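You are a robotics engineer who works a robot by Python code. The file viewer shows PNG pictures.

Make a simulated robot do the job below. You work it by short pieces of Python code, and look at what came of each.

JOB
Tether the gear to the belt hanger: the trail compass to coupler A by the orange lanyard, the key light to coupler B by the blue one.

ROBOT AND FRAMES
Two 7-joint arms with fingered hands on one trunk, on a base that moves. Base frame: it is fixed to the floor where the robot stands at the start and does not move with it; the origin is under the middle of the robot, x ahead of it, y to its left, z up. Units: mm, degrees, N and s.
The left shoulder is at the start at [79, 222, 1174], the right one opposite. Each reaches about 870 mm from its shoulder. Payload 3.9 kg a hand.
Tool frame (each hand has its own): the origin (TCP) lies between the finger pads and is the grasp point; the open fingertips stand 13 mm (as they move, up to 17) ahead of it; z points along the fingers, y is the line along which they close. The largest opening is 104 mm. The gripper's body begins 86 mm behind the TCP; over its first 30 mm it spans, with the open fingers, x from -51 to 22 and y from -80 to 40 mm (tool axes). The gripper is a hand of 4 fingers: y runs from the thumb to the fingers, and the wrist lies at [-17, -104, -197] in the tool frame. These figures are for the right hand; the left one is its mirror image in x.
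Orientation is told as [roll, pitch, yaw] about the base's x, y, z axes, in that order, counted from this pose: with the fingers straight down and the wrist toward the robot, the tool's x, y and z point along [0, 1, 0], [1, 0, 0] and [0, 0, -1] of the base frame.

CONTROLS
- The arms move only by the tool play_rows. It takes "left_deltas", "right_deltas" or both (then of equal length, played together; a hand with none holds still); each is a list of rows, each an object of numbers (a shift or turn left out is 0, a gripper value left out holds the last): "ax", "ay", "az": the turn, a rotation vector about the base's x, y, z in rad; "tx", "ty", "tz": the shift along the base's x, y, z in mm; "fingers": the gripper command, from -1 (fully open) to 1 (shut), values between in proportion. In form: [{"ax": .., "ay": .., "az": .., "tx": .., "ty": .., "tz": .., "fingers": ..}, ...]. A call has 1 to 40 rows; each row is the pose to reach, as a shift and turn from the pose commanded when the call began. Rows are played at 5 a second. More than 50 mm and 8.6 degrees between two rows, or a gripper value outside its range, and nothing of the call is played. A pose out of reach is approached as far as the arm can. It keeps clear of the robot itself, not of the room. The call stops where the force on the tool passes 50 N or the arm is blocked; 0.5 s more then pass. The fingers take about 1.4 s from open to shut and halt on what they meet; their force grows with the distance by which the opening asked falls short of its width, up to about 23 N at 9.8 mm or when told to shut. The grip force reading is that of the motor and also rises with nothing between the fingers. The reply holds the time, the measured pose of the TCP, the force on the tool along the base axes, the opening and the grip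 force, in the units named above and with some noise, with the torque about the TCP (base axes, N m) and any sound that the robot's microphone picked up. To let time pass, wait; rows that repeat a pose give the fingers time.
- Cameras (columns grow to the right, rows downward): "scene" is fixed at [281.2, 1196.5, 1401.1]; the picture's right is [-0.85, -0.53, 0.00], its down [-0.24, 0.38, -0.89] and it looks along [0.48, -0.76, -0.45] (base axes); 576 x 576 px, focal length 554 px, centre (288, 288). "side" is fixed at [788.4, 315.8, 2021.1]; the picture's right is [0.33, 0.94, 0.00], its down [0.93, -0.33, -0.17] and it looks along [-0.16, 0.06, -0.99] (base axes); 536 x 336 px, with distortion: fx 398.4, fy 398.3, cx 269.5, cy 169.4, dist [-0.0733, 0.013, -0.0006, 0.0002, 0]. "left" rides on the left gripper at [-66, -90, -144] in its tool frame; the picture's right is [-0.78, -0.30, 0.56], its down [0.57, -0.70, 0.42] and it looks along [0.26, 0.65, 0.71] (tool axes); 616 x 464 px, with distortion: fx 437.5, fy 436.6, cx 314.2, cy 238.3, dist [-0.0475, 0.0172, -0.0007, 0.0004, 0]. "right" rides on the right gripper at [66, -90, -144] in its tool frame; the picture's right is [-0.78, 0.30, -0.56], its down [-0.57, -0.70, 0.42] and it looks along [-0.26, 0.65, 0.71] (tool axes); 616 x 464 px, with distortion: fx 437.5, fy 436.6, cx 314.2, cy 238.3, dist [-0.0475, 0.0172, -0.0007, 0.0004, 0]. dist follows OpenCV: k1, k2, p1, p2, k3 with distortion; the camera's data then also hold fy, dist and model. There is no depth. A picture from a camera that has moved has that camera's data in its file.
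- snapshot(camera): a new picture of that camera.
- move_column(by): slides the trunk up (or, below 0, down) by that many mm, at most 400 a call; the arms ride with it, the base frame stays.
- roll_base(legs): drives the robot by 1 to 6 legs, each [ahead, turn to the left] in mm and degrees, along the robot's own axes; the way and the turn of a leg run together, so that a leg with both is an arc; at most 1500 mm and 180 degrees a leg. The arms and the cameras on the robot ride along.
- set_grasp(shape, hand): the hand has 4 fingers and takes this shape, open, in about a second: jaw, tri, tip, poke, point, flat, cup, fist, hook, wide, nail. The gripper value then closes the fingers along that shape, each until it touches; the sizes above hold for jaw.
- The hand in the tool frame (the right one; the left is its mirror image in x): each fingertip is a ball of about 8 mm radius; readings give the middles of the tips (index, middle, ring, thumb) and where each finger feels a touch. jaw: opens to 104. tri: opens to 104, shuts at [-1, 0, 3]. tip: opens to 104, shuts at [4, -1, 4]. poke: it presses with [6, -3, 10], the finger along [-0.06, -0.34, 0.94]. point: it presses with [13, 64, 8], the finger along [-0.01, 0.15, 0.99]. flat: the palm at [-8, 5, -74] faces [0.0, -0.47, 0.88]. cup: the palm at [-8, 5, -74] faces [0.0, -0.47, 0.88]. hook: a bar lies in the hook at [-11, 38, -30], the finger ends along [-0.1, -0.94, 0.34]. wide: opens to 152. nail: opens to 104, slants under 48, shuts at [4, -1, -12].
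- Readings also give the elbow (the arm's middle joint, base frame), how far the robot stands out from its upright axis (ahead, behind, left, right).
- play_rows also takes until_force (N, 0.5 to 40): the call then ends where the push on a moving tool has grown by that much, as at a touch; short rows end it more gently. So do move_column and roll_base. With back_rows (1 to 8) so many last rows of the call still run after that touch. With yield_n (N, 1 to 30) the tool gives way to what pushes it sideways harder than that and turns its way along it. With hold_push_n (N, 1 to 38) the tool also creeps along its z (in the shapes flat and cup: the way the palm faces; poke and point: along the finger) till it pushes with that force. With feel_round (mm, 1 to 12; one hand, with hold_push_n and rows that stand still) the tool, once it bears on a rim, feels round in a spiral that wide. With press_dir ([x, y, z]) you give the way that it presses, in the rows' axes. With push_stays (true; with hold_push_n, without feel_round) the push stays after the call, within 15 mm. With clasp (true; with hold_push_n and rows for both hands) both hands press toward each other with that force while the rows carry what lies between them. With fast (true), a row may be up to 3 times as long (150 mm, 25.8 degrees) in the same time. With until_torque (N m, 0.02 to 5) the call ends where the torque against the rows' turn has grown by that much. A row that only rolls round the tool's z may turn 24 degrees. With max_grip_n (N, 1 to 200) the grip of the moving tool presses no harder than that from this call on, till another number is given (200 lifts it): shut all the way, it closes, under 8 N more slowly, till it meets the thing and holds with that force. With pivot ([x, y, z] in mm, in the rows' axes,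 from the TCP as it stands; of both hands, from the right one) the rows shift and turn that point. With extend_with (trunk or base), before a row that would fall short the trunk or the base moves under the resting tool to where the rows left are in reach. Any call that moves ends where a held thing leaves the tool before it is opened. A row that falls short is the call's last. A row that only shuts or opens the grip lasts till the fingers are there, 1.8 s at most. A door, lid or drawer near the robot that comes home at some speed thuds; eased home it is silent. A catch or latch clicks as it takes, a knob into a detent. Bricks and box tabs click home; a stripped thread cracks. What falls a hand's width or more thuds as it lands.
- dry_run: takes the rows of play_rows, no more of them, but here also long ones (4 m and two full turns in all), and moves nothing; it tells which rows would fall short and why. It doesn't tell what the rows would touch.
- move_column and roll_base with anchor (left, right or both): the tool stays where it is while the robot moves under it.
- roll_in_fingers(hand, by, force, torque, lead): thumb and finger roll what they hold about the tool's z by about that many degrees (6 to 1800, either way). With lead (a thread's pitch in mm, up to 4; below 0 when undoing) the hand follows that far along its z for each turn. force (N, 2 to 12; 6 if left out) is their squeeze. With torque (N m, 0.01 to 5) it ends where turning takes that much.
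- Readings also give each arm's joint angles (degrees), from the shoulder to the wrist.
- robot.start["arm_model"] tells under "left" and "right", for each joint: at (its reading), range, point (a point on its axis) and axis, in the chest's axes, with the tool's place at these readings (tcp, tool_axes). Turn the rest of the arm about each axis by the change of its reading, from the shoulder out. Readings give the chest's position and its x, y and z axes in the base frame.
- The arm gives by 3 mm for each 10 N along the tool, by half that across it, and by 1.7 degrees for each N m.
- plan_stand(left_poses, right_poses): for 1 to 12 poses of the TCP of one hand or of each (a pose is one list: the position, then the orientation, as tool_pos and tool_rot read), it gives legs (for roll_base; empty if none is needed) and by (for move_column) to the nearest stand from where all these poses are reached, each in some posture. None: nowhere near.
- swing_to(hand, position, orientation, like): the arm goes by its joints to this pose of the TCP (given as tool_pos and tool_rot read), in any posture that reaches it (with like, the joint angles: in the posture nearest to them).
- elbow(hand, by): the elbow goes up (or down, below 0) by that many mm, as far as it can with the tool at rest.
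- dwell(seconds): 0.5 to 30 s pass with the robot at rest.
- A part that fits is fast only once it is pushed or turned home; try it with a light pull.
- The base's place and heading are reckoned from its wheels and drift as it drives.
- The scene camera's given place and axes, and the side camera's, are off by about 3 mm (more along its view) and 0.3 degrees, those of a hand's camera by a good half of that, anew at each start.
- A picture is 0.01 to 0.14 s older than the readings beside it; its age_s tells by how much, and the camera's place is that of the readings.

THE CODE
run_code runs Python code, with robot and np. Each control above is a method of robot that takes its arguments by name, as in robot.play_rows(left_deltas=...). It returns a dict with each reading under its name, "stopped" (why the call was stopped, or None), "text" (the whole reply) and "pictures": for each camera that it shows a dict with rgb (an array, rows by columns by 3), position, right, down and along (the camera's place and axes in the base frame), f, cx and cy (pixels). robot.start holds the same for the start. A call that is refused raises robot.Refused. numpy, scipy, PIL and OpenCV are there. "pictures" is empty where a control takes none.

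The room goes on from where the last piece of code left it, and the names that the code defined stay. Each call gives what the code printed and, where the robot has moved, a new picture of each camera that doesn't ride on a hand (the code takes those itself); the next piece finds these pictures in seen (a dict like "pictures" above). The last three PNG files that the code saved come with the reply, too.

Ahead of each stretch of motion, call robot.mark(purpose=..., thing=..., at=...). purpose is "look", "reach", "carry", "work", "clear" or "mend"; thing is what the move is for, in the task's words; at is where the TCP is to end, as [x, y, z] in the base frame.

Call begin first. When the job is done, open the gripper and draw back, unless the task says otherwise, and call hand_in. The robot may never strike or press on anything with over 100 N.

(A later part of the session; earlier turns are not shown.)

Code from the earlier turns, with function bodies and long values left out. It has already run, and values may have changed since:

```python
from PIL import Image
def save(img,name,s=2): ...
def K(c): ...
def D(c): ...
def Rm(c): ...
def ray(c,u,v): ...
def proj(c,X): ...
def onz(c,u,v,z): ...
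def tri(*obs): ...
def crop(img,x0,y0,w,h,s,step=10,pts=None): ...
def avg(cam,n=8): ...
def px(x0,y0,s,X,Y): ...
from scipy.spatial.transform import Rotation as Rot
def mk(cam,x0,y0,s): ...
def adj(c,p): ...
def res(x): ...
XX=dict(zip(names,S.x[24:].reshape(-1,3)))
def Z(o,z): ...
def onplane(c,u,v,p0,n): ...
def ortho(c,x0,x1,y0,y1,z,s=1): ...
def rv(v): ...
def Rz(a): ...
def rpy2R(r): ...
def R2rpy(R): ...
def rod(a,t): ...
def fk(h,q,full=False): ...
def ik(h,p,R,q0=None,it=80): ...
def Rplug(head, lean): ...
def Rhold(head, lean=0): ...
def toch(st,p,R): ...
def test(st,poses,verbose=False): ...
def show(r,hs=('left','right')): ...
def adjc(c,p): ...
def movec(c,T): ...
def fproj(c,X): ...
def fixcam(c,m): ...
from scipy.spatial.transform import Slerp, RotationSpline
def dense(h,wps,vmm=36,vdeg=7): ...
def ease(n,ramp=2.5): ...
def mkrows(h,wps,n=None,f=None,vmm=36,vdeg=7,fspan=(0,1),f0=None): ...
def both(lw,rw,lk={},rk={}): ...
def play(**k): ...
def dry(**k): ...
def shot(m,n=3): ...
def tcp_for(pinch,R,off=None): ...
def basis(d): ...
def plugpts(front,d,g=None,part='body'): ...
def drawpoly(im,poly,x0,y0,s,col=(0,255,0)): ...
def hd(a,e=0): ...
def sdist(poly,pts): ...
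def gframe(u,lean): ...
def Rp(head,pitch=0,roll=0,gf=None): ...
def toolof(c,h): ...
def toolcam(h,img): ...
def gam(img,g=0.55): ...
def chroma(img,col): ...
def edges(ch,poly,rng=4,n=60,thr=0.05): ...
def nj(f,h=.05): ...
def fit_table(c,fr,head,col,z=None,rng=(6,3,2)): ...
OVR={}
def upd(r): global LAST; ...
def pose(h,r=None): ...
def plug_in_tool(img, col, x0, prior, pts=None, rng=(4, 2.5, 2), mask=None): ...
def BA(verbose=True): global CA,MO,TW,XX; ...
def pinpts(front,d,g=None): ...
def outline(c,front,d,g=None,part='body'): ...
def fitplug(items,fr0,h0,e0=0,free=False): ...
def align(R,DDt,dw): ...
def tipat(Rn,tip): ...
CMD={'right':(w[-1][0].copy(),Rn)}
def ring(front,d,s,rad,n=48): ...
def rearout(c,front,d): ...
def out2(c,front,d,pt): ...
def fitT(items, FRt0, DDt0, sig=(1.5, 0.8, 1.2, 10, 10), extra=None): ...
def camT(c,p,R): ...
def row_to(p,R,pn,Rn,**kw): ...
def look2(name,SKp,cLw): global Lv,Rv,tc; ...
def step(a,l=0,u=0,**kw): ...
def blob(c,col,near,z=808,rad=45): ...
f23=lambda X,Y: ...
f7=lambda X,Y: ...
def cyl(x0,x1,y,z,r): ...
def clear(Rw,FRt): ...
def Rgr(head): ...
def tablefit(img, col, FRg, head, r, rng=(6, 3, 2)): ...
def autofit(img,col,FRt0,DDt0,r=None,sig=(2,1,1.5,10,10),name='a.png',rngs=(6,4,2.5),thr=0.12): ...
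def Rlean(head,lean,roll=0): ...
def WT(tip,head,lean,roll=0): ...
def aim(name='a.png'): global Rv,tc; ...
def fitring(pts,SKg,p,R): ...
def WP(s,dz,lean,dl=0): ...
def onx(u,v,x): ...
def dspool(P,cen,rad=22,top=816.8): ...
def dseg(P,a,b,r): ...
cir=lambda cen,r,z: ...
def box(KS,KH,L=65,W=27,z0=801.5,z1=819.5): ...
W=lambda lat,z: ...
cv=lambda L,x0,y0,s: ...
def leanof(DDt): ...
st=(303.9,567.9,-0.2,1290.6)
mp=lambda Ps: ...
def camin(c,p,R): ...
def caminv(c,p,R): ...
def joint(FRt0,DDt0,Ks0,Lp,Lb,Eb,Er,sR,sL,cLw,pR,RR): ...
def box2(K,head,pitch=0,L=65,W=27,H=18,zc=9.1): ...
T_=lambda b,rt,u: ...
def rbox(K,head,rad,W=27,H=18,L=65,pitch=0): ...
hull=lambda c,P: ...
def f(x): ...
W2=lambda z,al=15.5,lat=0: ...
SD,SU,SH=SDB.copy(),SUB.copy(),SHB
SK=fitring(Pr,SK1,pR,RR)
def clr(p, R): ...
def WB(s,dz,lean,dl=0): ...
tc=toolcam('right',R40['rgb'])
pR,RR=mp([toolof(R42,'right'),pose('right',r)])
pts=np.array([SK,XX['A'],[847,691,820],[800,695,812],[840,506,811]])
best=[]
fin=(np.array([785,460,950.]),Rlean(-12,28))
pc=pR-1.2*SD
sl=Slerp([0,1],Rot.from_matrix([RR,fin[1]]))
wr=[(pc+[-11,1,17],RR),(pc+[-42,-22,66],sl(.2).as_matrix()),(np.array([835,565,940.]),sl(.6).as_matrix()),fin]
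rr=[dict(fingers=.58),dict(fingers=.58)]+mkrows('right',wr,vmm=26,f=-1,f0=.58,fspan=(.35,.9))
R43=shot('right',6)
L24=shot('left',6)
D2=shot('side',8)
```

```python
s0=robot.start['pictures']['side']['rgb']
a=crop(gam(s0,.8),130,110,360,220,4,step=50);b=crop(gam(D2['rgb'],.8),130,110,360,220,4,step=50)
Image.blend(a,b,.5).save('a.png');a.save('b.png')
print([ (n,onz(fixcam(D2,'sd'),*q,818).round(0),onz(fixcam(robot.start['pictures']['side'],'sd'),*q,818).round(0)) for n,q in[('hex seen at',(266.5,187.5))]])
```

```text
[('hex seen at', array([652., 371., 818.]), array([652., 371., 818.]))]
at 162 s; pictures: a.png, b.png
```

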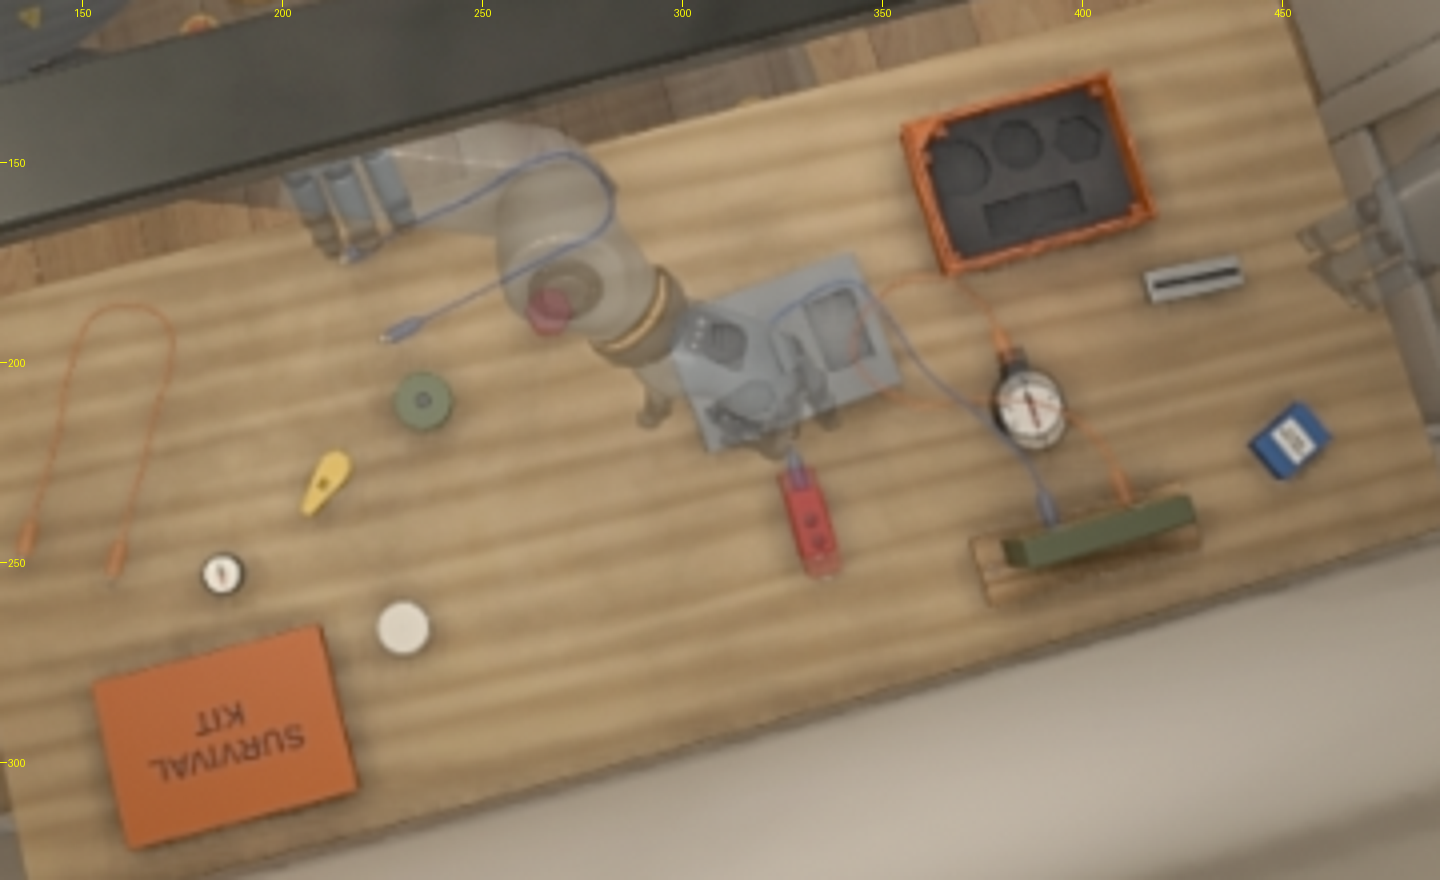

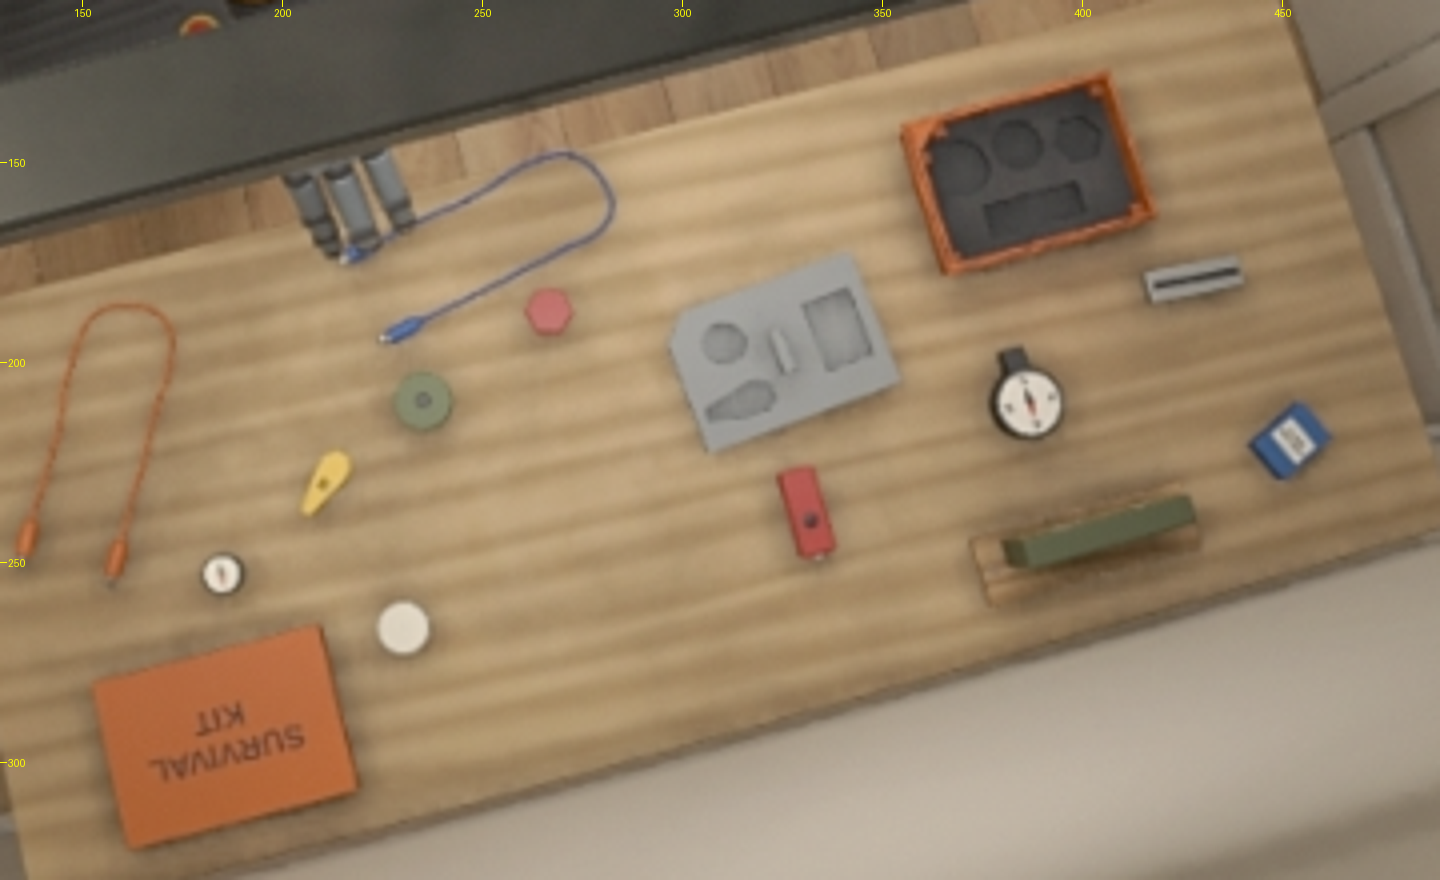

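Request:
hand_in()

```text
Handed in.
```

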